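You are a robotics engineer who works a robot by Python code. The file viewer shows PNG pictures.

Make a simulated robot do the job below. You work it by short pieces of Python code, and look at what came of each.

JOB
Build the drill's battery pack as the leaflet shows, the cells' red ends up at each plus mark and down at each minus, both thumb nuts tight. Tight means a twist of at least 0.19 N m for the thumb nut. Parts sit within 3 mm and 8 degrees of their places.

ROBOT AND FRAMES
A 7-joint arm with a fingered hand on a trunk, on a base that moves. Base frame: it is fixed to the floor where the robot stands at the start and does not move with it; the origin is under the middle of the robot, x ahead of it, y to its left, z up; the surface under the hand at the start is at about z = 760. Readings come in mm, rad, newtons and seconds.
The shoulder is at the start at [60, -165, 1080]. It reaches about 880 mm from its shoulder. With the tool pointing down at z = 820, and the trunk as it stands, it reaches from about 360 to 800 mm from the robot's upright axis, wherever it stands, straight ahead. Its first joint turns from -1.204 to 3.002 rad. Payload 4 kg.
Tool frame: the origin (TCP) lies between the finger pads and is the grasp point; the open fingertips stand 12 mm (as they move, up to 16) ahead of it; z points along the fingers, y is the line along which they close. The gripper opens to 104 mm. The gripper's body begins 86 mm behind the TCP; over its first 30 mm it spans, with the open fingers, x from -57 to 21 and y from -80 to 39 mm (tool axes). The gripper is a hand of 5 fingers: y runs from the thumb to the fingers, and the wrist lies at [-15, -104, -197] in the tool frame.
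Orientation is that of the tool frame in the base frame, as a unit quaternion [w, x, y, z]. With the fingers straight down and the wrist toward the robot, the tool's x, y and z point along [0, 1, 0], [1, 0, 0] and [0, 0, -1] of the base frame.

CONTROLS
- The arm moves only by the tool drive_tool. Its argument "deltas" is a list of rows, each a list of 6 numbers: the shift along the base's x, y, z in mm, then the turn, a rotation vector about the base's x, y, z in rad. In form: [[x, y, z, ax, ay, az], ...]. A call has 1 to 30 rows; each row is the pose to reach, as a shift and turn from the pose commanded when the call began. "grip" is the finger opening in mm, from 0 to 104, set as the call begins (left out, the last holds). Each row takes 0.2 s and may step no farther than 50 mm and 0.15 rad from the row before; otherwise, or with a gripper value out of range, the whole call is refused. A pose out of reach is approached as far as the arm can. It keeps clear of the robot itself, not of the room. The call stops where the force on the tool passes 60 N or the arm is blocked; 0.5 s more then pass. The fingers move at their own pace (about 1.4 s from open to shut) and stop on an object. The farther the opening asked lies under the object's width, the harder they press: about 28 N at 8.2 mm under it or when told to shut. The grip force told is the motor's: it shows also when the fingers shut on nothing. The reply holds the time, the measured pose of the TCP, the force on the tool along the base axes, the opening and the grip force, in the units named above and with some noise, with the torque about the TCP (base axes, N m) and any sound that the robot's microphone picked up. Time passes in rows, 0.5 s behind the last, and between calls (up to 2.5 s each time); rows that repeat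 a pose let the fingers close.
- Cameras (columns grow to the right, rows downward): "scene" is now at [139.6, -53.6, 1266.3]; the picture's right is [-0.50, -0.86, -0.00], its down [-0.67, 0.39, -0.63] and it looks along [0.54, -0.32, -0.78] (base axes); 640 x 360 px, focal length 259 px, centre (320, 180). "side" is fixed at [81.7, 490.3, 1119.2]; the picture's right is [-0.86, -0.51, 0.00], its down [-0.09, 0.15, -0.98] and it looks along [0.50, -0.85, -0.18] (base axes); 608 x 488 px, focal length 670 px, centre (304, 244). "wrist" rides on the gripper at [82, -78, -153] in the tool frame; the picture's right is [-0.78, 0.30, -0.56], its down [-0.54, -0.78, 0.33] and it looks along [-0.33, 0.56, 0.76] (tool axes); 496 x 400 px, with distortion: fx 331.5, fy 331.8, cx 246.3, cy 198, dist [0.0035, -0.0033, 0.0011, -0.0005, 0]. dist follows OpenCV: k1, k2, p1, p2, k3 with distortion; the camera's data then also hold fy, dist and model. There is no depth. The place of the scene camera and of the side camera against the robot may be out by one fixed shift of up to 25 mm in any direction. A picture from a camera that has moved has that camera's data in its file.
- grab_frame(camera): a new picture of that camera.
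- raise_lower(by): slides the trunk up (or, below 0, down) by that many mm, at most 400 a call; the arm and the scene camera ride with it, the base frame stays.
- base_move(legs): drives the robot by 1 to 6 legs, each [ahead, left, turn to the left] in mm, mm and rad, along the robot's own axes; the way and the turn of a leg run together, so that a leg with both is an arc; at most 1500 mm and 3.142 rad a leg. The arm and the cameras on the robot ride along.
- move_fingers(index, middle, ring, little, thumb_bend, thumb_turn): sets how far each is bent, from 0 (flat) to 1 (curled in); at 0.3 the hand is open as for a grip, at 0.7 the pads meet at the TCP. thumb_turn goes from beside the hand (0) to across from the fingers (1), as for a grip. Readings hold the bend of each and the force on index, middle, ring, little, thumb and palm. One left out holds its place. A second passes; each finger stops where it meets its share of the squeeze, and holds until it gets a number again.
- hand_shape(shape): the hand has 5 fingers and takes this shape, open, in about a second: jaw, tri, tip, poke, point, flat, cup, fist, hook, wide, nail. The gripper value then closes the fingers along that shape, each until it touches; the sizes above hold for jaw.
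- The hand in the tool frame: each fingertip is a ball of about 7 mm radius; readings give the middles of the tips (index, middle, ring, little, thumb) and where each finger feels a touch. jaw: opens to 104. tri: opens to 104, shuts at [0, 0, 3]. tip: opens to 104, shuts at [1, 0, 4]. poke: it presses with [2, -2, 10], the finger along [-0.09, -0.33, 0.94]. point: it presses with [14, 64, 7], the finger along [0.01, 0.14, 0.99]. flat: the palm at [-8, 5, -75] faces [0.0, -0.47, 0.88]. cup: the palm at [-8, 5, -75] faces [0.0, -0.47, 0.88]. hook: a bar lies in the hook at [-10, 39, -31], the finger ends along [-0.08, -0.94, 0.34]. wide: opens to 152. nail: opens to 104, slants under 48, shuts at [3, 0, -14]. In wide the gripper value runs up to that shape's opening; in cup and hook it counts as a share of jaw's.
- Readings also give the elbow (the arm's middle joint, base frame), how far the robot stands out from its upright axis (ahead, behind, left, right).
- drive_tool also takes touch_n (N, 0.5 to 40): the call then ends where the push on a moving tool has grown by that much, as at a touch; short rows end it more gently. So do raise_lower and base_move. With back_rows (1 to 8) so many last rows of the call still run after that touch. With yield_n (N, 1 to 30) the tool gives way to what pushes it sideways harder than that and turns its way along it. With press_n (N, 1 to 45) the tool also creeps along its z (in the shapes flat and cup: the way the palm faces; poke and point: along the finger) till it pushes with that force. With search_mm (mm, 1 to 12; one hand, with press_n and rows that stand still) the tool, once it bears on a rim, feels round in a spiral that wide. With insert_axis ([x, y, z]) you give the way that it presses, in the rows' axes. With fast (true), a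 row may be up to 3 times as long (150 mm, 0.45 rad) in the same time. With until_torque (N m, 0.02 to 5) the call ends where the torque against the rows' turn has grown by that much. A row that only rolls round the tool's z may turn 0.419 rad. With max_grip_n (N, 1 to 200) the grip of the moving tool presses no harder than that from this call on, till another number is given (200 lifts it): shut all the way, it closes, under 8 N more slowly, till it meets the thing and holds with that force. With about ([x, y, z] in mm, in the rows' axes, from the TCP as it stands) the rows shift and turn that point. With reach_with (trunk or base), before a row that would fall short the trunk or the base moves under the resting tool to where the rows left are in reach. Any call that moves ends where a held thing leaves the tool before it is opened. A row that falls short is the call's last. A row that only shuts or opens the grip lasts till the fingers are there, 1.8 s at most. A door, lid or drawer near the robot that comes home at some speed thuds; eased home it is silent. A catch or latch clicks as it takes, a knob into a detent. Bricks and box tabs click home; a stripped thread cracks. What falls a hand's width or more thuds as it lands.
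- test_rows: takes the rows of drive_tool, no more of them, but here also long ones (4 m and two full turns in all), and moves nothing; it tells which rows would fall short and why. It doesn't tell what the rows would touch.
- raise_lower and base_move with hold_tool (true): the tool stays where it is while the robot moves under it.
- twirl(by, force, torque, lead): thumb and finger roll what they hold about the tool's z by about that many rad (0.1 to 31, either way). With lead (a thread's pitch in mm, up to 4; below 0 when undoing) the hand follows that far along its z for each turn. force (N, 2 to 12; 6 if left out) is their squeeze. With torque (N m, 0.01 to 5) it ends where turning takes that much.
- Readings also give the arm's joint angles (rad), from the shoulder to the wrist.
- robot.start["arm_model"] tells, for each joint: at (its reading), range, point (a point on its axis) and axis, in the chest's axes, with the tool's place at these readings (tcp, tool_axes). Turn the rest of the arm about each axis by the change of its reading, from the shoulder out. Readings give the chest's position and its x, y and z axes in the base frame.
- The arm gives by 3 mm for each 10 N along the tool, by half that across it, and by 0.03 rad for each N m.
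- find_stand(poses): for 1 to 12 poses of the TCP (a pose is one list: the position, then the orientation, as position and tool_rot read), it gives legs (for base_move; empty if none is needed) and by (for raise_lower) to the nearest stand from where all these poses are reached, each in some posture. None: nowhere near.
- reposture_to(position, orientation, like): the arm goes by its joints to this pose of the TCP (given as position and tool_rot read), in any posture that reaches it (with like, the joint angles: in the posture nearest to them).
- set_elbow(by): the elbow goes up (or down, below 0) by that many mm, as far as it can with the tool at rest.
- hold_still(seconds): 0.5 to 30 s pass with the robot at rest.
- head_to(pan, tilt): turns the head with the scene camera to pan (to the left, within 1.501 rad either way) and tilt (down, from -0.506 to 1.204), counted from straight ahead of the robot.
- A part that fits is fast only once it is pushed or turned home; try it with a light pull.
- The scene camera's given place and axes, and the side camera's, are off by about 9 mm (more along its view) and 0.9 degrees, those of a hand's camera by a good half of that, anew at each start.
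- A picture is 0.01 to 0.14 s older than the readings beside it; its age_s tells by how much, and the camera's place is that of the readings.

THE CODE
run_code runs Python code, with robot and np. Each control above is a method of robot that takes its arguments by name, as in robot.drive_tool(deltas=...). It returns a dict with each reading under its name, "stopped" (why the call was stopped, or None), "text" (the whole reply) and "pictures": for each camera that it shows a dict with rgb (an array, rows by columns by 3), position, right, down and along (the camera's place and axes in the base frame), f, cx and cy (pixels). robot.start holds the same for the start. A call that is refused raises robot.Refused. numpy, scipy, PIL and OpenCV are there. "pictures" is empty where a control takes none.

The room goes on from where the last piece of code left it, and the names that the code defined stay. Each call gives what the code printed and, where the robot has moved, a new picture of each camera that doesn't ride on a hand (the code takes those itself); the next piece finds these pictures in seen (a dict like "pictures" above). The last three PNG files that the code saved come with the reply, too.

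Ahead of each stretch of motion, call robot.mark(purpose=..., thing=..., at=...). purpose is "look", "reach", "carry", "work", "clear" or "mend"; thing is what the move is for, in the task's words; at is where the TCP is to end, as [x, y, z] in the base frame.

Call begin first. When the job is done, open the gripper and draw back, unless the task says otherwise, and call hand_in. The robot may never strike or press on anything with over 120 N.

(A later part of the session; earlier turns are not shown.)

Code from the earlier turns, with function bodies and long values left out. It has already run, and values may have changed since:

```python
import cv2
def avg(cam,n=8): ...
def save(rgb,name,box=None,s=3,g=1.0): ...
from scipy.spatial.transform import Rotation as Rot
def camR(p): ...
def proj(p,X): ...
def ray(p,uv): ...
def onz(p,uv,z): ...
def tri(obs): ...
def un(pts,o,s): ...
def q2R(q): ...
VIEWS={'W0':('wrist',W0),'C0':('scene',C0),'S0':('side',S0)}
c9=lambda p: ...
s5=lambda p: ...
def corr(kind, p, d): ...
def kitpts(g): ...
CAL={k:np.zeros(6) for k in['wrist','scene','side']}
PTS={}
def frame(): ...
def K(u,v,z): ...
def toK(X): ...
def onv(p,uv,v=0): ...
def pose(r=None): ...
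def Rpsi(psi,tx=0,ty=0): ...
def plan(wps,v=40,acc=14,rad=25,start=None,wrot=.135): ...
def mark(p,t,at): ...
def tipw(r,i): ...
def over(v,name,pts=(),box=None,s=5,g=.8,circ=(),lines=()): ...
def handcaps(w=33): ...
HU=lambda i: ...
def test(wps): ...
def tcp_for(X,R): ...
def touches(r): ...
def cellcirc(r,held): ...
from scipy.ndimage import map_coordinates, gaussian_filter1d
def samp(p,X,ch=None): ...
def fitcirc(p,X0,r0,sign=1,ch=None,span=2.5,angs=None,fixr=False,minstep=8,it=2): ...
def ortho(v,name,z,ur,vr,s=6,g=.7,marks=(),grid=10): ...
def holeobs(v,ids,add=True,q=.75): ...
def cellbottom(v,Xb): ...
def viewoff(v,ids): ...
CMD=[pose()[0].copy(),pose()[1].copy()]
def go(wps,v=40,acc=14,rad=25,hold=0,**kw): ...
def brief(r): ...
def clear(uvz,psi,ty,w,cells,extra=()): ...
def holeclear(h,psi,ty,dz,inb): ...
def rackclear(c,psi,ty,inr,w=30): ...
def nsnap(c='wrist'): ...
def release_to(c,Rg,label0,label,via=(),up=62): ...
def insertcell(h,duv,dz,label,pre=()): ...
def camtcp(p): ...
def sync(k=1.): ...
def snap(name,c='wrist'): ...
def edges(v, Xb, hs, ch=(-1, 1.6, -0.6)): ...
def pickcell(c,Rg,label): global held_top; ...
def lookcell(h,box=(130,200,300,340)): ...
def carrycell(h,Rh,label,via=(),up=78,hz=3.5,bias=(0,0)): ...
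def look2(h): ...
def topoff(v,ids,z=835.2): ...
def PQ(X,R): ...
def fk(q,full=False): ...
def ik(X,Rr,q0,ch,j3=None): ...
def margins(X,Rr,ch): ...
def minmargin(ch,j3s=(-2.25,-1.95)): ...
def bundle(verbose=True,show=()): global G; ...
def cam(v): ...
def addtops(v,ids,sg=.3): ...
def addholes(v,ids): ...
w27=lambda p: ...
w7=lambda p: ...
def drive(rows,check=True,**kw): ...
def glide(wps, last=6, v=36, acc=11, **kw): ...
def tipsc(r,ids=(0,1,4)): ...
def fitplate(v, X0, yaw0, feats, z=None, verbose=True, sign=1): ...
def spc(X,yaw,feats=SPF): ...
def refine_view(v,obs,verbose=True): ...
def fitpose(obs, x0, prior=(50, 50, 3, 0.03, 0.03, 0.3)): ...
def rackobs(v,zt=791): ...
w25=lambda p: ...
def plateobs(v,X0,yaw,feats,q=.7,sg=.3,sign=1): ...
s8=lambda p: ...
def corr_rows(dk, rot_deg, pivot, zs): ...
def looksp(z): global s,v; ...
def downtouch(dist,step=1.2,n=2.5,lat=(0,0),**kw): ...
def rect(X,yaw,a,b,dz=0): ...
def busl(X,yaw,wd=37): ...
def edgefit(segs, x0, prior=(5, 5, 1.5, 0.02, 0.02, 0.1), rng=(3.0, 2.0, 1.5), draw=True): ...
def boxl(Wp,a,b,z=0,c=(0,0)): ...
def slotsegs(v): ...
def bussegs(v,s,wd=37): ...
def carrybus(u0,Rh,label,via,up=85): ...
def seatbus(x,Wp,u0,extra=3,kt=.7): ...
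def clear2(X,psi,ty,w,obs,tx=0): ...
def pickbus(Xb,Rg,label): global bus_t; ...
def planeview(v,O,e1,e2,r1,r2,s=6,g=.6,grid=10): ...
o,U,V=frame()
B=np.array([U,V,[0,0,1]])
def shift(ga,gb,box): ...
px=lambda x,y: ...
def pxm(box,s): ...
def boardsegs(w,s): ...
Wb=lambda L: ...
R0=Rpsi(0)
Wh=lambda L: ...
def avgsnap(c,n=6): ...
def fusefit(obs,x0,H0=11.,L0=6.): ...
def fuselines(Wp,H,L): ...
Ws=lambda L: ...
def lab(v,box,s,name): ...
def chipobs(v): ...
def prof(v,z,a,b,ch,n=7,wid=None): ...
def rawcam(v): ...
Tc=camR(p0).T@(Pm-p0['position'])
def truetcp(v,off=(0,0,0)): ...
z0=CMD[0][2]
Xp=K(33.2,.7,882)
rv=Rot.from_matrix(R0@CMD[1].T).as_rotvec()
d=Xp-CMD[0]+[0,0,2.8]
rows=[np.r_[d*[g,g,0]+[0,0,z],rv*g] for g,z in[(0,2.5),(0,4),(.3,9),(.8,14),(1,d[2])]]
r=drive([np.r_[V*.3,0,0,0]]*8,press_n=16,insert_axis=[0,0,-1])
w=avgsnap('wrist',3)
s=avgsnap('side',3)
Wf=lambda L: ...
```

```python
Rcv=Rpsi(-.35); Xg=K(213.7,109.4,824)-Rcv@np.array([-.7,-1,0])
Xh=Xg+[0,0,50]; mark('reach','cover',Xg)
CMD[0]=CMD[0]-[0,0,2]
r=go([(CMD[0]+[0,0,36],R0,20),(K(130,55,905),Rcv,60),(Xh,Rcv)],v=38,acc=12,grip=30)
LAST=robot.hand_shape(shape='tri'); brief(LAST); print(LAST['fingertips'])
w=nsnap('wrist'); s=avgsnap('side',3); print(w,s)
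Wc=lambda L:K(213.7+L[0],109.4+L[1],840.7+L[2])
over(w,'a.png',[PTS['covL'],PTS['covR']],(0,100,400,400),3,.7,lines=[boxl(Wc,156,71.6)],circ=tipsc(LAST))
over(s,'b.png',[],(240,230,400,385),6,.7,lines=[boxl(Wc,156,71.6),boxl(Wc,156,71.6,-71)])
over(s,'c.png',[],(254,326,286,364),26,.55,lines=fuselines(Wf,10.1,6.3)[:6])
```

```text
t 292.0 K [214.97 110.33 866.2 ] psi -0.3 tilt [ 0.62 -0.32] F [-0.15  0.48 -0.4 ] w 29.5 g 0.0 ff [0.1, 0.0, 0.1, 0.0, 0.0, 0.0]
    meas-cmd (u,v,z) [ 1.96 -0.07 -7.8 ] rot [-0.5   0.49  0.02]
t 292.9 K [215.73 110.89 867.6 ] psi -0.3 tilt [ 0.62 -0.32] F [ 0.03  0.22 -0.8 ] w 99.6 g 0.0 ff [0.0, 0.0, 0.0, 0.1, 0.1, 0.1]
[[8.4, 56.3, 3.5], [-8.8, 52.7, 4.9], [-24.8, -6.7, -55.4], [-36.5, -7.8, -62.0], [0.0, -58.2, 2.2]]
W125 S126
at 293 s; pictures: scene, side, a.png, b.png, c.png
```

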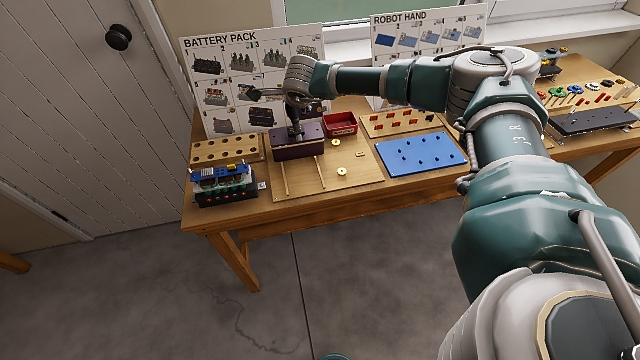

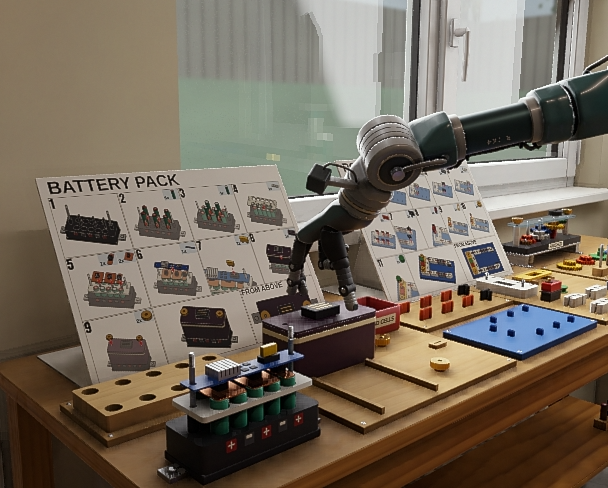

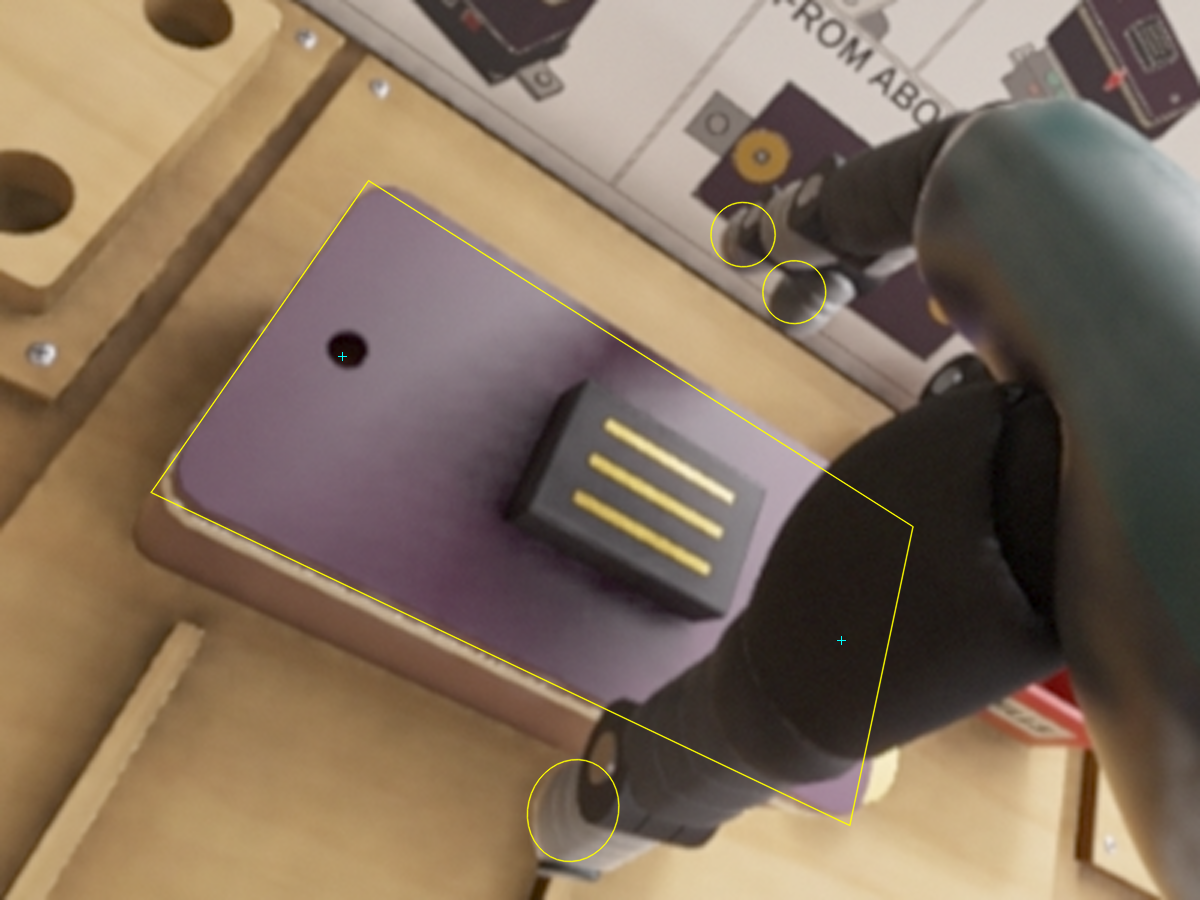

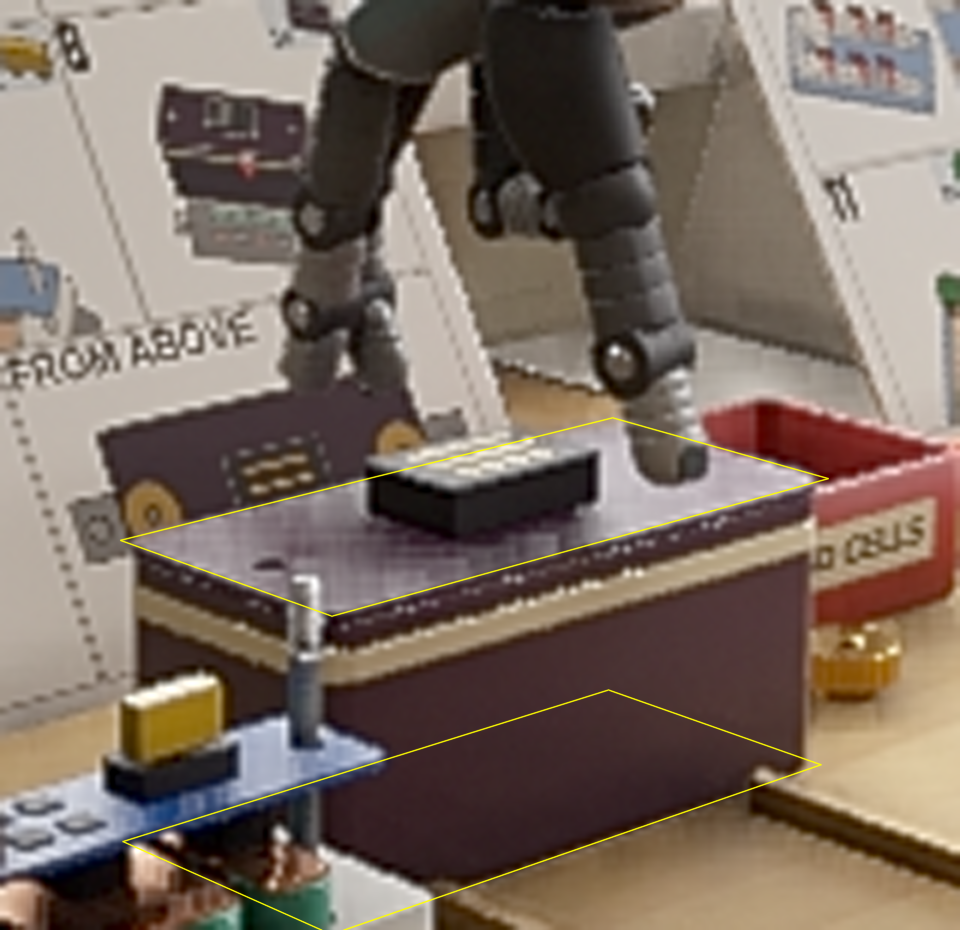

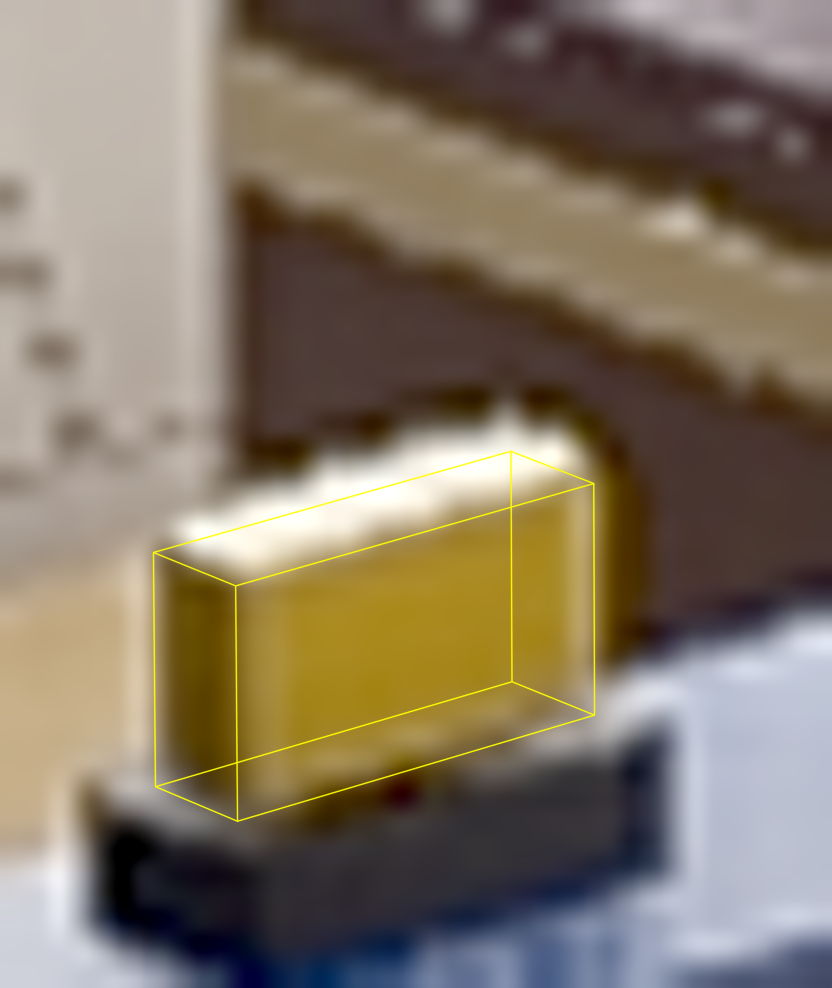

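```python
v='W125'; p3=pxm((0,100),3); ro=rackobs(v); print([o_[0] for o_ in ro])
f=fitcirc(cam(v),PTS['covL']+V*1.5,3.7,span=3); print(toK(f[0]),f[1:])
refine_view(v,ro+[('pBL',p3(379,88),.5),('rBR',p3(306,38),.5),('rFR',p3(41,354),.5),('covL',proj(cam(v),f[0])[0],.4)])
k,p=VIEWS[v]; print(truetcp(v), toK(pose()[0]))
ortho(v,'a.png',840.7,(125,300),(60,155),6,g=.7,grid=10)
ortho(v,'b.png',852.7,(180,250),(85,135),14,g=.7,grid=5)
over('S126','c.png',[],(295,295,350,328),18,.6)
```

```text
['k4']
[149.95 111.61 840.57] (np.float64(3.731322913157093), 1.0)
W125 view shift [-0.13 -0.69 -1.75] rot [-0.02 -0.03 -0.05] res [0.5 0.4 0.9 1.9 1.2]
[214.64 110.16 870.45] [215.73 110.89 867.6 ]
at 293 s; pictures: a.png, b.png, c.png
```

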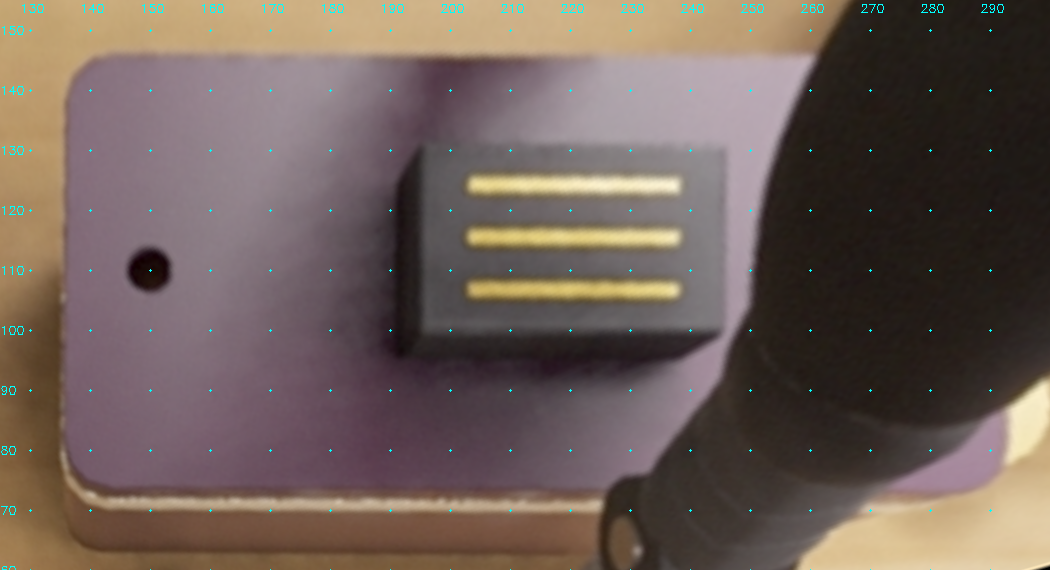

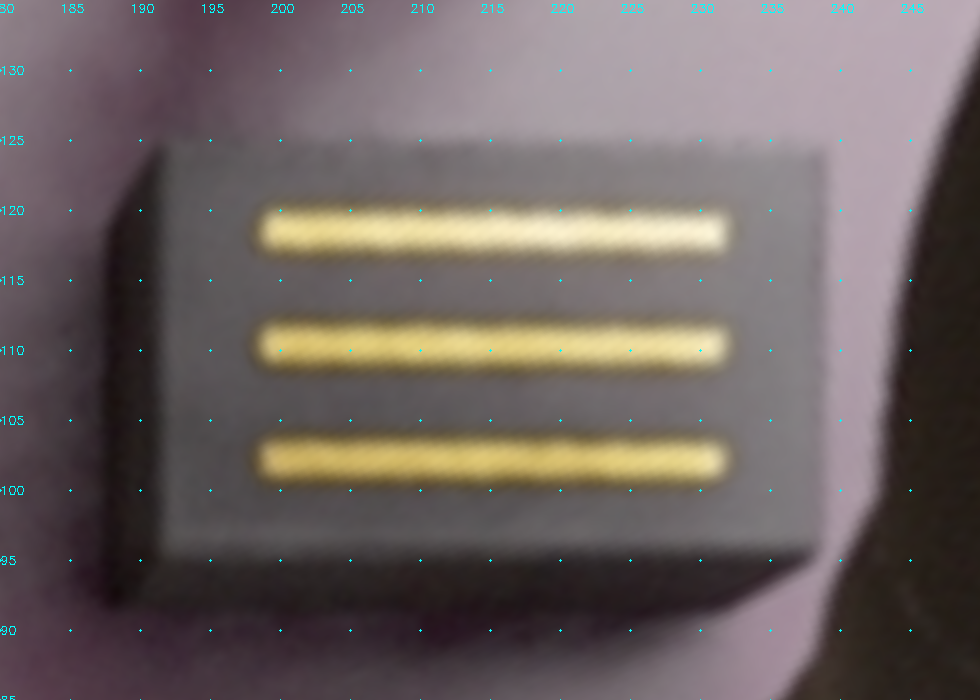

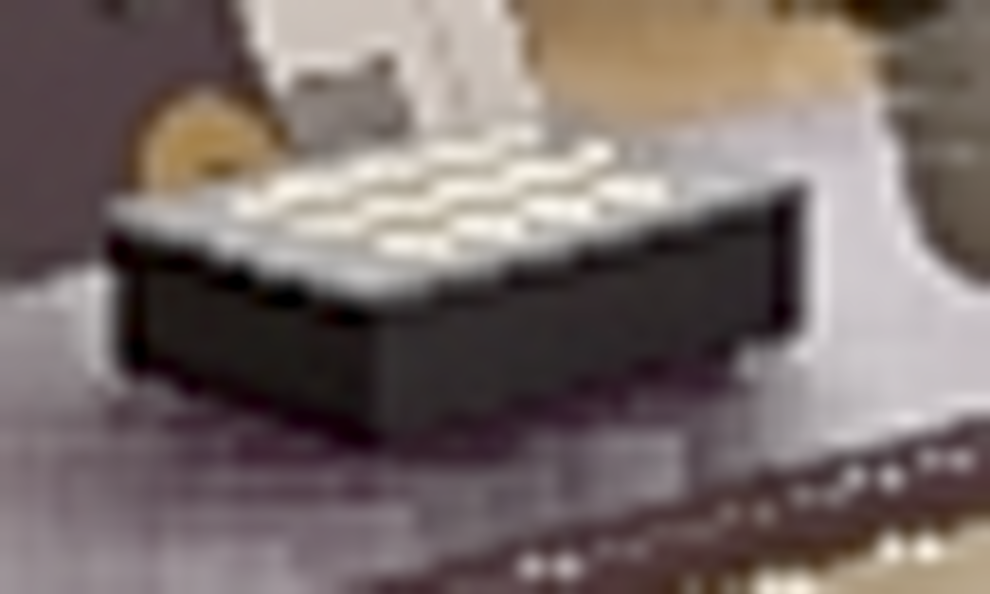

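```python
g=robot.grab_frame(camera='wrist'); print(g['text'][:420]); print(toK(np.array(g['position'])) if 'position' in g else None, toK(CMD[0]))
v=avgsnap('wrist',3); print(v,truetcp(v))
f=fitcirc(cam(v),PTS['covL']+V*1.,3.7,span=3); print(toK(f[0]),f[1:])
over(v,'a.png',[PTS[n] for n in('covL','pBL','rBR','rFR','k4','k9')],(0,100,400,400),3,.7,lines=[boxl(Wc,156,71.6)])
```

```text
taken
None [213.01 110.4  874.  ]
W127 [214.62 110.98 872.18]
[149.94 111.62 840.57] (np.float64(3.7349293888268567), 1.0)
at 293 s; pictures: a.png
```

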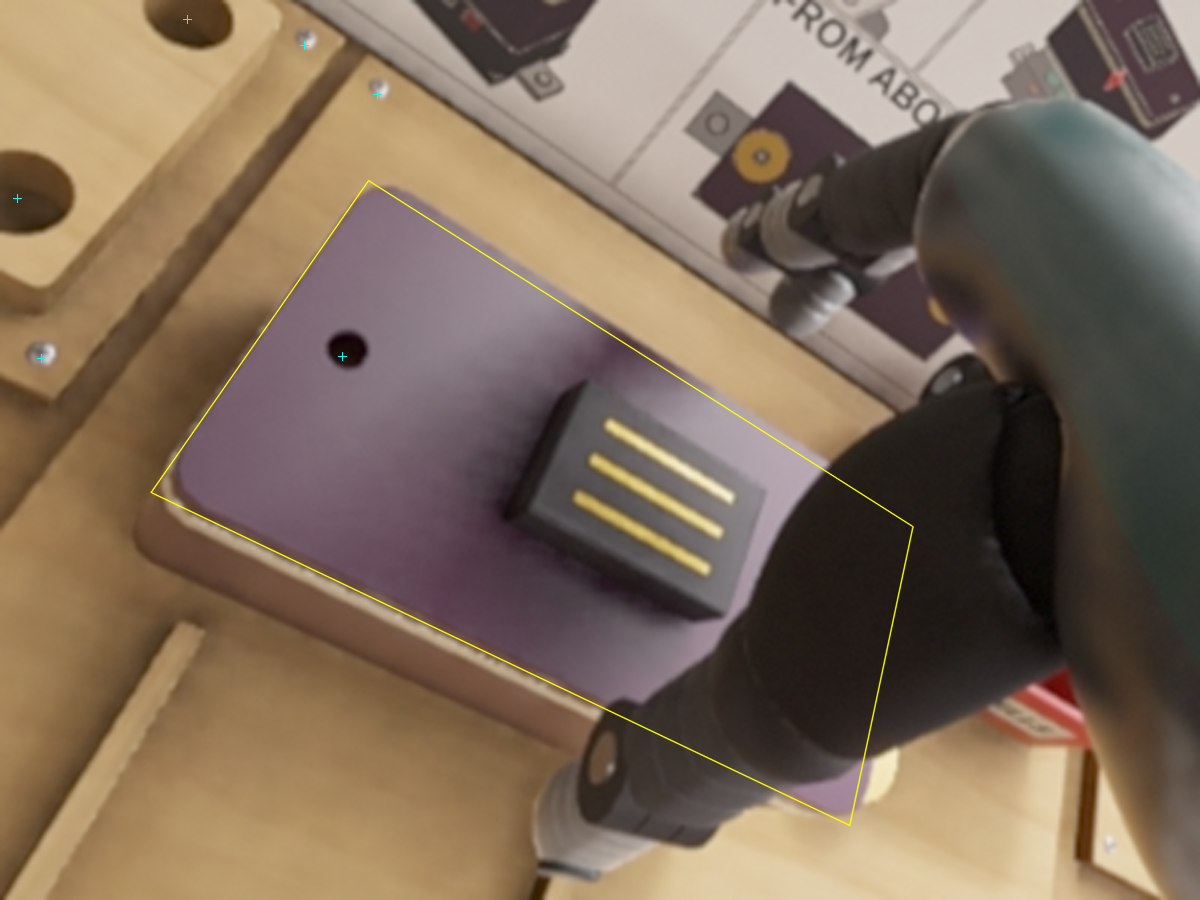

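```python
s=avgsnap('side',3); Pm,Rm=pose()
over(s,'b.png',[],(280,265,370,320),12,.7,circ=[(Pm+Rm@np.array(LAST['fingertips'][i]),7,1) for i in(0,1,4)])
for v in ('W97','W99','W101','W103','W105','W107','W109','W113','W115','W117','W119','W121','W123','W125'):
    k,p=VIEWS[v]; q=corr(k,p,CAL[k]); print(v,toK(q['position']+camR(q)@Tc), p.get('age_s'))
```

```text
W97 [-31.99  11.62 897.79] 0.026
W99 [-30.18  11.12 885.41] 0.042
W101 [-29.83  10.77 859.18] 0.028
W103 [ 60.53  12.96 911.45] 0.039
W105 [395.71  46.54 808.44] 0.038
W107 [396.88  46.06 787.27] 0.053
W109 [ 33.07   0.64 880.41] 0.035
W113 [ 33.12   0.8  872.3 ] 0.04
W115 [ 34.     1.33 871.9 ] 0.043
W117 [ 34.95   1.7  871.23] 0.039
W119 [ 32.69   1.96 867.94] 0.038
W121 [ 32.57   0.86 880.83] 0.031
W123 [ 31.33   2.32 875.26] 0.03
W125 [214.62 110.98 872.18] 0.028
at 293 s; pictures: b.png
```

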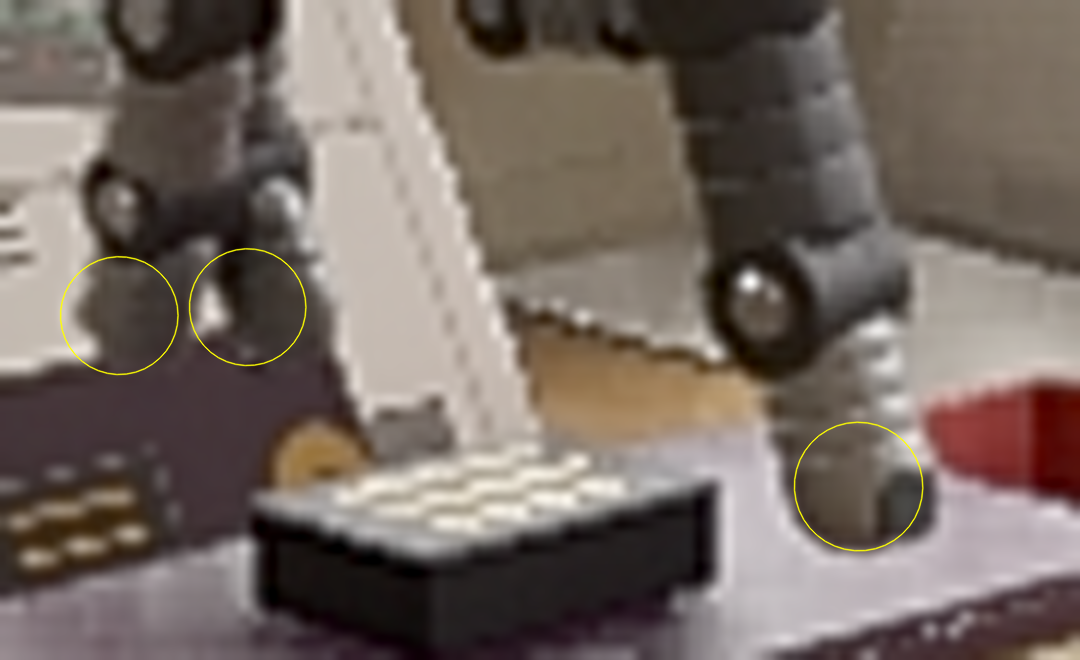

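```python
CMD[:]=[K(215.0,110.3,869.6),pose()[1]]
Rcv=Rpsi(-.2); Xg=K(213.8,110.6,824.5); mark('reach','cover',Xg)
r=glide([(Xg,Rcv)],last=4,v=20,acc=9,grip=94)
print(r['fingertips'])
r=drive([[0]*6],grip=0,max_grip_n=22); print(r['fingertips'],touches(r))
w=avgsnap('wrist',2); s=avgsnap('side',2); print(w,s)
Wc=lambda L:K(214.2+L[0],109.7+L[1],840.7+L[2])
over(w,'a.png',[PTS['covL'],PTS['covR']],(0,100,450,400),2.6,.7,lines=[boxl(Wc,157,72.3)])
over(s,'b.png',[],(240,250,400,385),6,.7,lines=[boxl(Wc,157,72.3),boxl(Wc,157,72.3,-71)])
```

```text
t 295.3 K [214.48 109.23 821.8 ] psi -0.3 tilt [ 0.09 -0.07] F [ 0.47 -0.16  0.8 ] w 96.1 g 0.1 ff [0.1, 0.0, 1.2, 0.0, 0.0, 0.0]
    touch: [-, -, [-23.0, 10.0, -31.1], -, -]
    meas-cmd (u,v,z) [ 0.68 -1.37 -2.7 ] rot [-0.07  0.09 -0.13]
[[8.8, 52.8, 5.7], [-8.8, 54.1, 4.2], [-24.7, -7.6, -54.7], [-35.9, -9.1, -60.8], [0.3, -54.7, 2.3]]
t 297.2 K [214.32 109.08 821.7 ] psi -0.2 tilt [ 0.05 -0.32] F [-0.23 -0.6  -0.5 ] w 69.4 g 21.7 ff [5.4, 13.4, 0.0, 0.1, 19.5, 0.0]
    mean force: [-0.28, -0.44, 0.91]
    touch: [[8.5, 37.5, -17.5], [-7.7, 38.3, 4.2], -, -, [1.0, -34.2, 2.9]]
    meas-cmd (u,v,z) [ 0.52 -1.52 -2.8 ] rot [0.05 0.32 0.03]
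[[8.5, 43.9, 6.7], [-7.8, 41.9, 5.1], [-25.7, -7.1, -61.9], [-36.2, -7.1, -67.4], [0.8, -39.1, 3.1]] [array([  8.5,  37.5, -17.5]), array([-7.7, 38.3,  4.2]), array([  1. , -34.2,   2.9])]
W129 S130
at 297 s; pictures: scene, side, a.png, b.png
```

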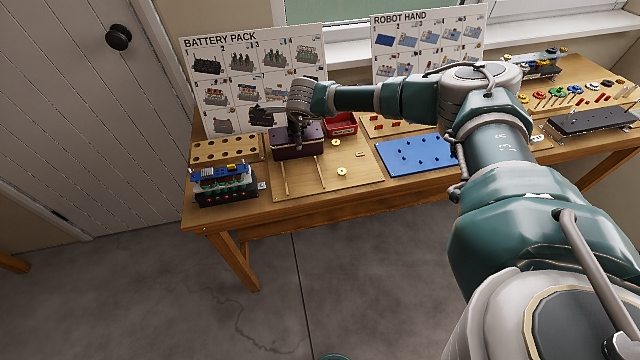

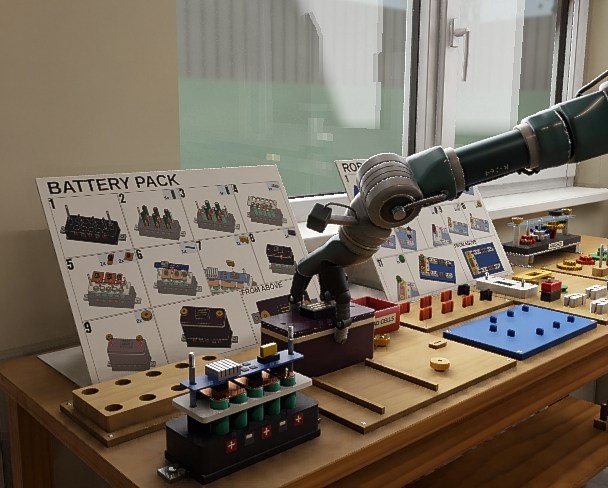

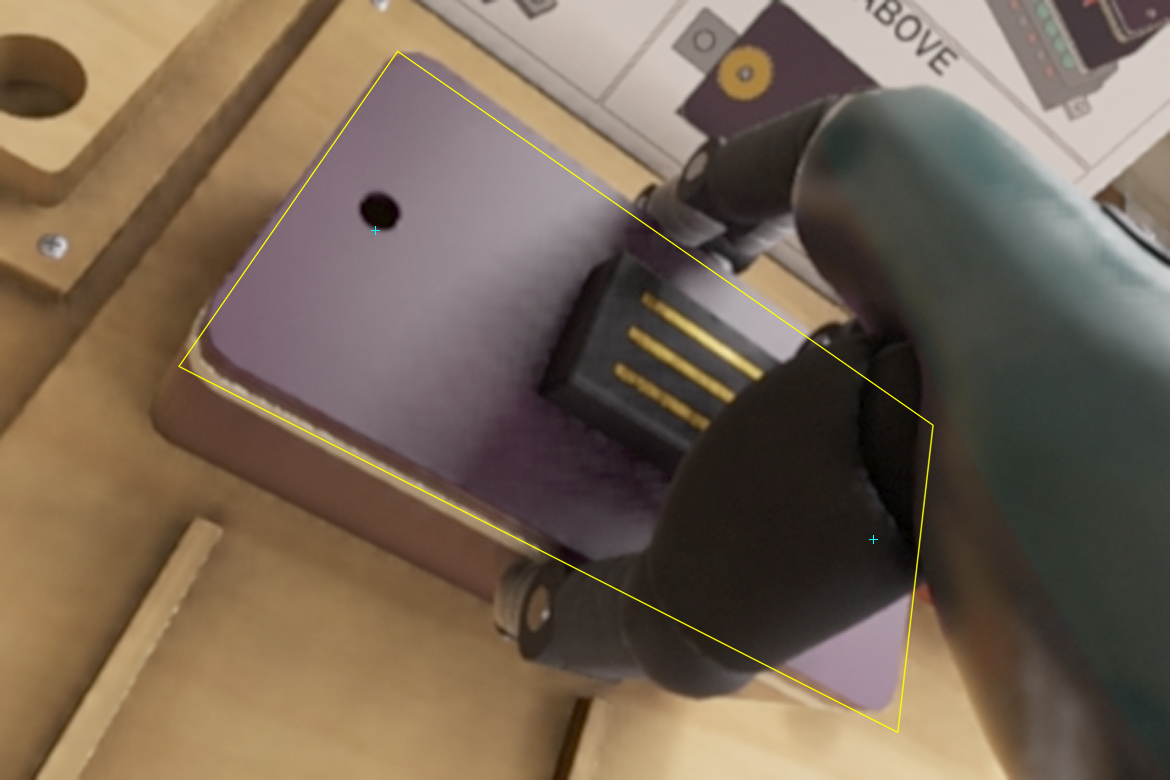

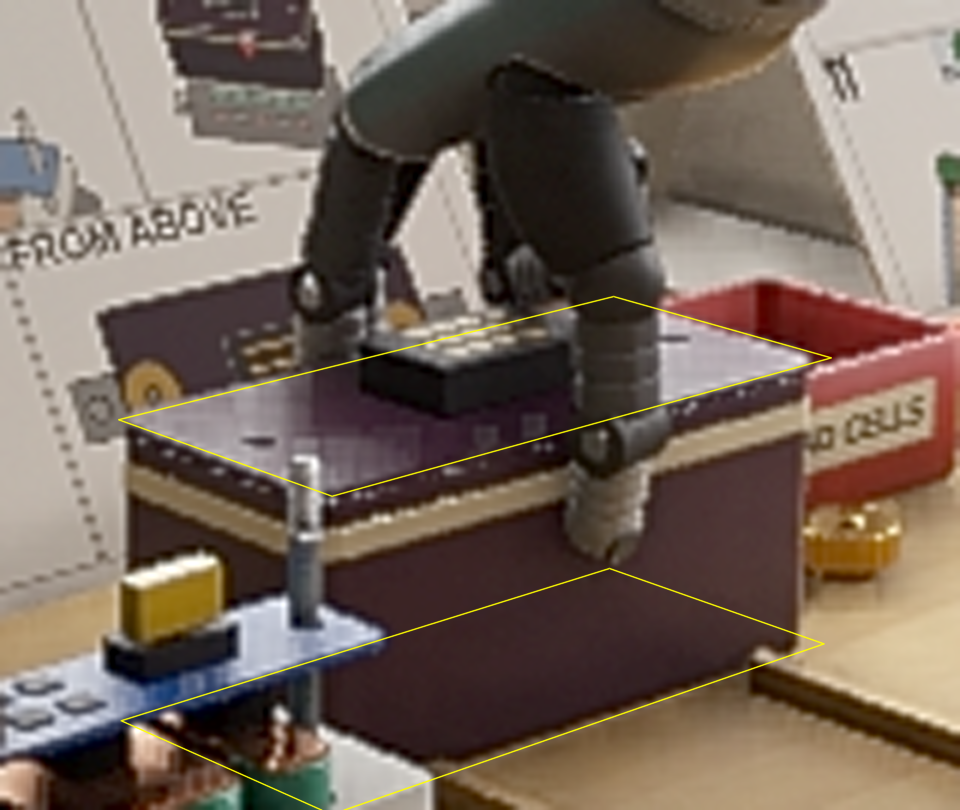

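```python
def pv(v,name,plane,ar,zr,s=8):
    p=cam(v); aa,zz=np.meshgrid(np.arange(ar[0],ar[1],1/s),np.arange(zr[1],zr[0],-1/s)); 
    Q=plane(aa,zz); uv=proj(p,Q.reshape(-1,3)).astype(np.float32)
    a=cv2.remap((255*(np.asarray(p['rgb'],np.float32)/255)**.6).astype(np.float32),uv[:,0].reshape(aa.shape),uv[:,1].reshape(aa.shape),cv2.INTER_CUBIC)
    return np.clip(a,0,255).astype(np.uint8),zz[:,0]
C0=K(214.2,109.7,840.7)
for nm,pl,ar in [('front',lambda a,z:C0+a[...,None]*U-36.15*V+z[...,None]*[0,0,1],(0,60)),('left',lambda a,z:C0-78.5*U+a[...,None]*V+z[...,None]*[0,0,1],(-5,28))]:
    a,z=pv('S126',None,pl,ar,(-76,4)); I=a.mean((1,2)); g=np.abs(gaussian_filter1d(I,4,order=1)); from scipy.signal import find_peaks
    print(nm,[(round(z[i],1),round(g[i],1)) for i in find_peaks(g,height=.8)[0]])
def coversegs(w,s):
    S=[]
    if w: S+=[(w,(-68,36.15,0),(-25,36.15,0)),(w,(-78.5,8,0),(-78.5,28,0)),(w,(78.5,-28,0),(78.5,-22,0)),(w,(-68,-36.15,-71),(-20,-36.15,-71))]+[(w,(-15,c+e,13.6),(5,c+e,13.6)) for c in(-8.1,0,8.1) for e in(-1.5,1.5)]
    if s: S+=[(s,(-68,-36.15,ZB[i]),(-20,-36.15,ZB[i])) for i in(0,1)]+[(s,(30,-36.15,ZB[i]),(68,-36.15,ZB[i])) for i in(0,1)]+[(s,(-78.5,-28,ZB[i]),(-78.5,28,ZB[i])) for i in(0,1)]+[(s,(-23.2,14.8,2),(-23.2,14.8,10)),(s,(-23.2,-14.8,2),(-23.2,-14.8,10))]
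    return S
```

```text
front [(np.float64(1.9), np.float64(0.8)), (np.float64(-0.6), np.float64(7.9)), (np.float64(-2.6), np.float64(1.9)), (np.float64(-4.4), np.float64(2.5)), (np.float64(-9.0), np.float64(7.1)), (np.float64(-11.4), np.float64(1.4)), (np.float64(-16.4), np.float64(6.3)), (np.float64(-19.0), np.float64(0.9)), (np.float64(-68.9), np.float64(0.9)), (np.float64(-71.1), np.float64(2.7))]
left [(np.float64(2.0), np.float64(0.8)), (np.float64(-0.5), np.float64(7.4)), (np.float64(-2.8), np.float64(1.3)), (np.float64(-4.4), np.float64(1.1)), (np.float64(-9.1), np.float64(5.5)), (np.float64(-11.4), np.float64(1.0)), (np.float64(-16.4), np.float64(5.0)), (np.float64(-24.0), np.float64(2.9)), (np.float64(-37.1), np.float64(1.5)), (np.float64(-40.4), np.float64(1.2)), (np.float64(-43.4), np.float64(1.1)), (np.float64(-57.1), np.float64(0.9)), (np.float64(-64.1), np.float64(1.7)), (np.float64(-67.0), np.float64(2.9)), (np.float64(-70.2), np.float64(4.8))]
at 297 s; pictures: none, as the robot has not moved
```

```python
ZB=(-9.05,-16.4)
def coverfit(w,s,x0,extra=(),prior=(3,3,2,.03,.03,.05),rng=(3.,2.,1.5)):
    x,Wp=edgefit(coversegs(w,s)+list(extra),x0,prior=prior,rng=rng)
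    for v in (w,s):
        if v is None: continue
        for a in(-64.1,64.1):
            f=fitcirc(cam(v),Wp((a,0,0)),3.7,span=2.5)
            if f is not None and f[2]>.6: print('   hole',v,a,toK(f[0])-toK(Wp((a,0,0))),np.round(f[1:],2))
    print('   holes',toK(Wp((-64,0,0))),toK(Wp((64,0,0))))
    return x,Wp
def coverlines(Wp): return [boxl(Wp,157,72.3),boxl(Wp,157,72.3,-71),boxl(Wp,157,72.3,ZB[0]),boxl(Wp,46.4,29.6,12.8)]
x,Wp=coverfit('W125','S126',[214.2,109.7,840.7,0,0,0])
v='W129'; pq=pxm((0,100),2.6); refine_view(v,rackobs(v)+[('rFR',pq(52,245),.5),('k9',pq(36,76),.6)])
x,Wp=coverfit('W129','S130',[213.7,112.3,840.7,0,0,0],rng=(5,3,2,1.5))
print(truetcp('W129'))
over('W129','a.png',[],(0,100,450,400),2.6,.7,lines=coverlines(Wp),circ=[(Wp((a,0,0)),3.7) for a in(-64,64)])
over('S130','b.png',[],(240,250,400,385),6,.7,lines=coverlines(Wp),circ=[(Wp((a,0,0)),3.7) for a in(-64,64)])
```

```text
pose [214.01 109.5  840.98] rot [-0.26 -0.15 -0.47] sd [0.08 0.1  0.11 0.1  0.1  0.15]
  res px ['W:0.1(33)', 'W:0.1(15)', 'W:-0.3(4)', 'W:-0.0(36)', 'W:0.7(16)', 'W:-0.7(16)', 'W:0.6(15)', 'W:-0.6(15)', 'W:0.6(15)', 'W:-0.6(15)', 'S:0.1(14)', 'S:-0.0(14)', 'S:-0.2(9)', 'S:-0.1(9)', 'S:0.1(14)', 'S:-0.1(14)', 'S:-0.1(3)', 'S:-0.2(3)']
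   hole W125 -64.1 [-0.07 -0.    0.  ] [3.68 1.  ]
   holes [150.01 110.03 840.81] [278.01 108.98 841.14]
W129 view shift [ 0.36 -0.68  0.41] rot [ 0.01 -0.04  0.05] res [0.5 2.  4.2]
pose [213.32 111.64 841.09] rot [ 0.12 -0.12 -1.14] sd [0.07 0.1  0.09 0.09 0.08 0.15]
  res px ['W:0.1(39)', 'W:0.1(17)', 'W:-0.2(5)', 'W:-0.0(41)', 'W:0.9(19)', 'W:-0.8(18)', 'W:0.8(18)', 'W:-0.7(18)', 'W:0.7(18)', 'W:-0.7(18)', 'S:-0.0(14)', 'S:0.0(14)', 'S:-0.3(9)', 'S:-0.2(9)', 'S:0.1(14)', 'S:-0.1(14)', 'S:-0.2(3)', 'S:-0.1(3)']
   hole W129 -64.1 [-0.19  0.19  0.  ] [3.7 1. ]
   hole S130 64.1 [-1.43 -2.04  0.  ] [3.51 0.61]
   holes [149.33 112.91 840.95] [277.3  110.37 841.23]
[213.78 109.6  823.81]
at 297 s; pictures: a.png, b.png
```

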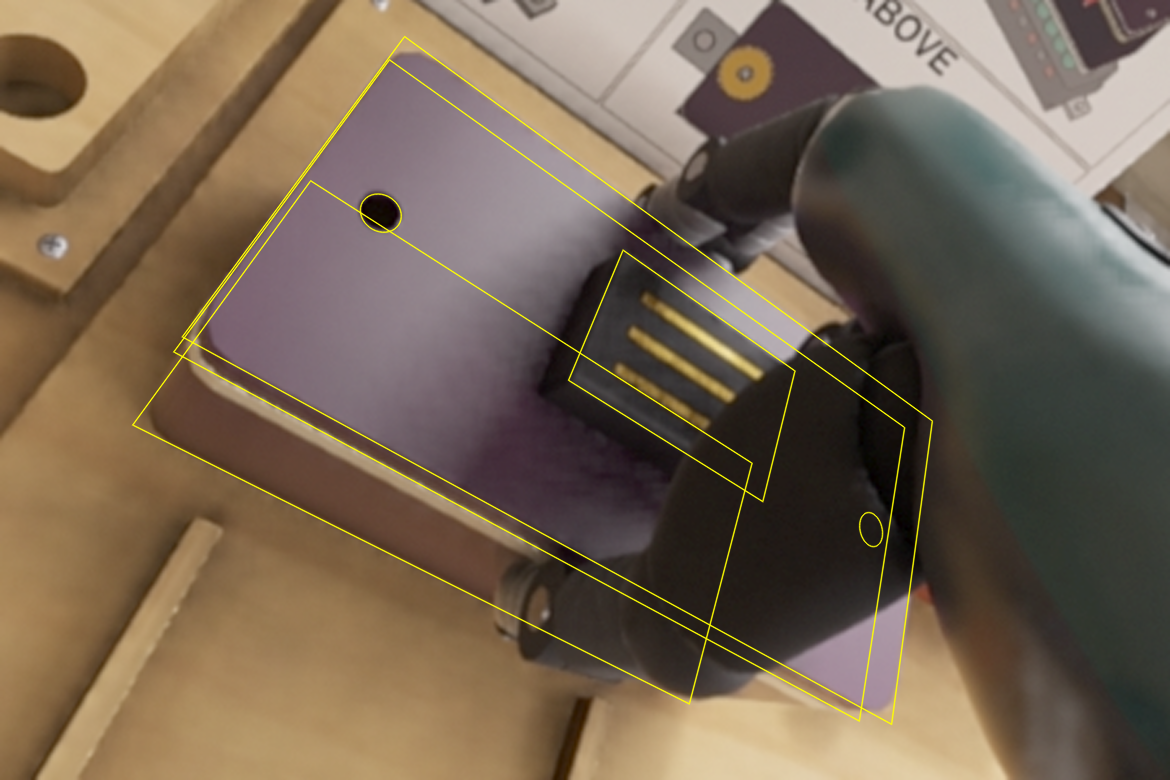

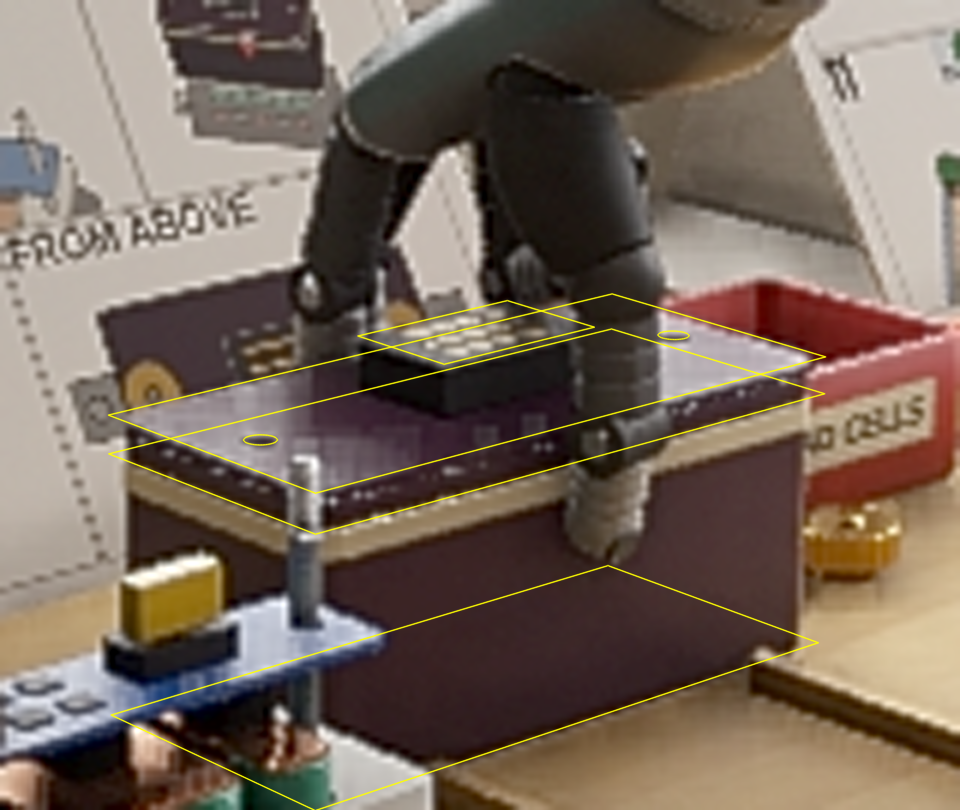

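```python
cen=K(*x[:3]); Rc=Rot.from_rotvec(B.T@x[3:]).inv().as_matrix(); Rt=Rc@CMD[1]
Xt=K(0,0,929)-Rc@(cen-CMD[0]); print(toK(Xt))
mark('carry','cover',Xt-[0,0,57])
P0=CMD[0].copy(); zt=Xt[2]+44
rows=[np.array([0,0,z,0,0,0.]) for z in(2,7)]
w_=plan([(np.r_[P0[:2]+(Xt-P0)[:2]*.08,zt],Rt,50),(np.r_[Xt[:2],zt],Rt,22),(Xt+[0,0,6],Rt)],v=36,acc=11,start=(P0+[0,0,7],CMD[1]))
rows+=[q+[0,0,7,0,0,0] for q in w_]; rows+=[rows[-1]-[0,0,6*f,0,0,0] for f in(.42,.75,.95,1)]
print([list(np.round(toK(cen+q[:3])-[0,0,71])) for q in np.array(rows)].__repr__().replace('np.float64',''))
print(robot.test_rows(deltas=np.array(rows).tolist())['text'][:300])
```

```text
[  0.47  -1.06 912.41]
[[(213.0), (112.0), (772.0)], [(213.0), (112.0), (777.0)], [(212.0), (111.0), (784.0)], [(210.0), (110.0), (802.0)], [(206.0), (108.0), (830.0)], [(201.0), (105.0), (864.0)], [(184.0), (96.0), (892.0)], [(155.0), (81.0), (902.0)], [(125.0), (65.0), (902.0)], [(94.0), (49.0), (902.0)], [(64.0), (33.0), (902.0)], [(33.0), (17.0), (902.0)], [(8.0), (4.0), (899.0)], [(0.0), (-0.0), (881.0)], [(-0.0), (-0.0), (868.0)], [(-0.0), (-0.0), (864.0)], [(-0.0), (-0.0), (861.0)], [(-0.0), (-0.0), (860.0)], [(-0.0), (-0.0), (858.0)], [(-0.0), (-0.0), (858.0)]]
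every row is in reach
fingertips at the last pose, as now bent (base frame): [[508.0, -65.0, 904.0], [502.0, -80.0, 906.0], [450.0, -83.0, 972.0], [447.0, -93.0, 977.0], [427.0, -48.0, 907.0]]
at 297 s; pictures: scene, side
```

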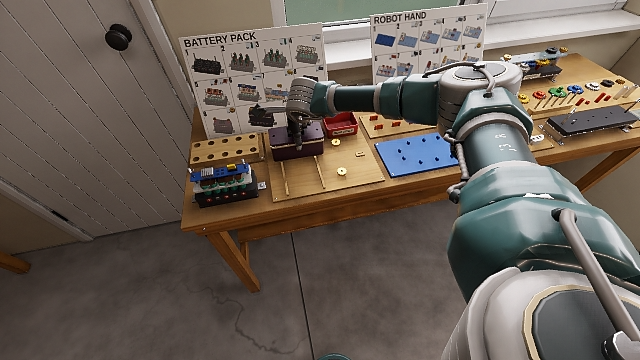

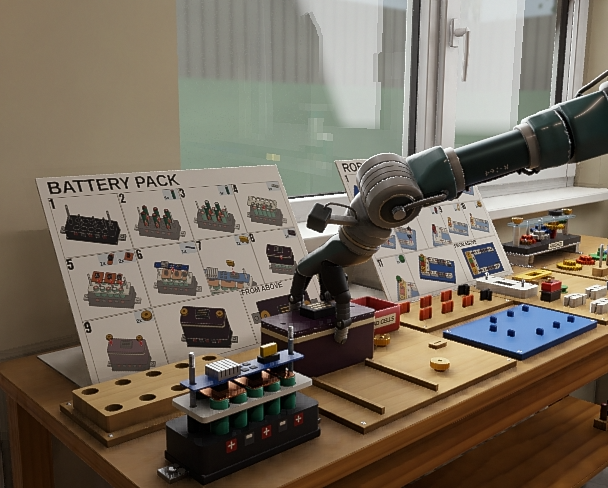

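```python
r=drive(rows); print(touches(r))
w=avgsnap('wrist',2); s=avgsnap('side',2); print(w,s)
ro=rackobs(w); print([o_[0] for o_ in ro])
if len(ro)>1: refine_view(w,ro)
x,Wp=coverfit(w,s,[0,0,929,0,0,0],rng=(5,3,2,1.5))
over(w,'a.png',[PTS['scrL'],PTS['rFL']],(0,0,496,400),2.4,.7,lines=coverlines(Wp),circ=[(Wp((a,0,0)),3.7) for a in(-64,64)])
over(s,'b.png',[],(150,250,350,470),5,.7,lines=coverlines(Wp),circ=[(Wp((a,0,0)),3.7) for a in(-64,64)])
```

```text
t 301.5 K [  1.02  -0.56 909.9 ] psi 0.8 tilt [-0.16 -0.03] F [-0.22  0.35 -1.9 ] w 66.9 g 22.0 ff [4.9, 13.9, 0.2, 0.1, 18.7, 0.1]
    touch: [[8.7, 37.2, -18.2], [-8.7, 37.8, 3.4], -, -, [0.0, -34.2, 3.2]]
    meas-cmd (u,v,z) [ 0.55  0.51 -2.51] rot [ 0.01 -0.1  -0.12]
[array([  8.7,  37.2, -18.2]), array([-8.7, 37.8,  3.4]), array([  0. , -34.2,   3.2])]
W131 S132
['k0']
pose [  0.15   1.19 928.39] rot [-0.67 -0.12  0.26] sd [0.08 0.09 0.09 0.1  0.07 0.17]
  res px ['W:1.1(39)', 'W:0.2(16)', 'W:0.0(5)', 'W:-0.5(41)', 'W:0.6(19)', 'W:-0.8(18)', 'W:0.9(18)', 'W:-0.6(18)', 'W:0.9(18)', 'W:-0.5(17)', 'S:-0.5(21)', 'S:-0.2(21)', 'S:-0.3(13)', 'S:0.2(13)', 'S:0.2(16)', 'S:-0.1(16)', 'S:-0.3(3)']
   hole W131 -64.1 [-0.26  0.43  0.  ] [3.71 1.  ]
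   hole S132 -64.1 [-0.83 -0.92  0.  ] [3.49 0.61]
   hole S132 64.1 [1.18 1.24 0.  ] [3.44 0.64]
   holes [-63.84   0.89 928.25] [ 64.15   1.48 928.53]
at 301 s; pictures: scene, side, a.png, b.png
```

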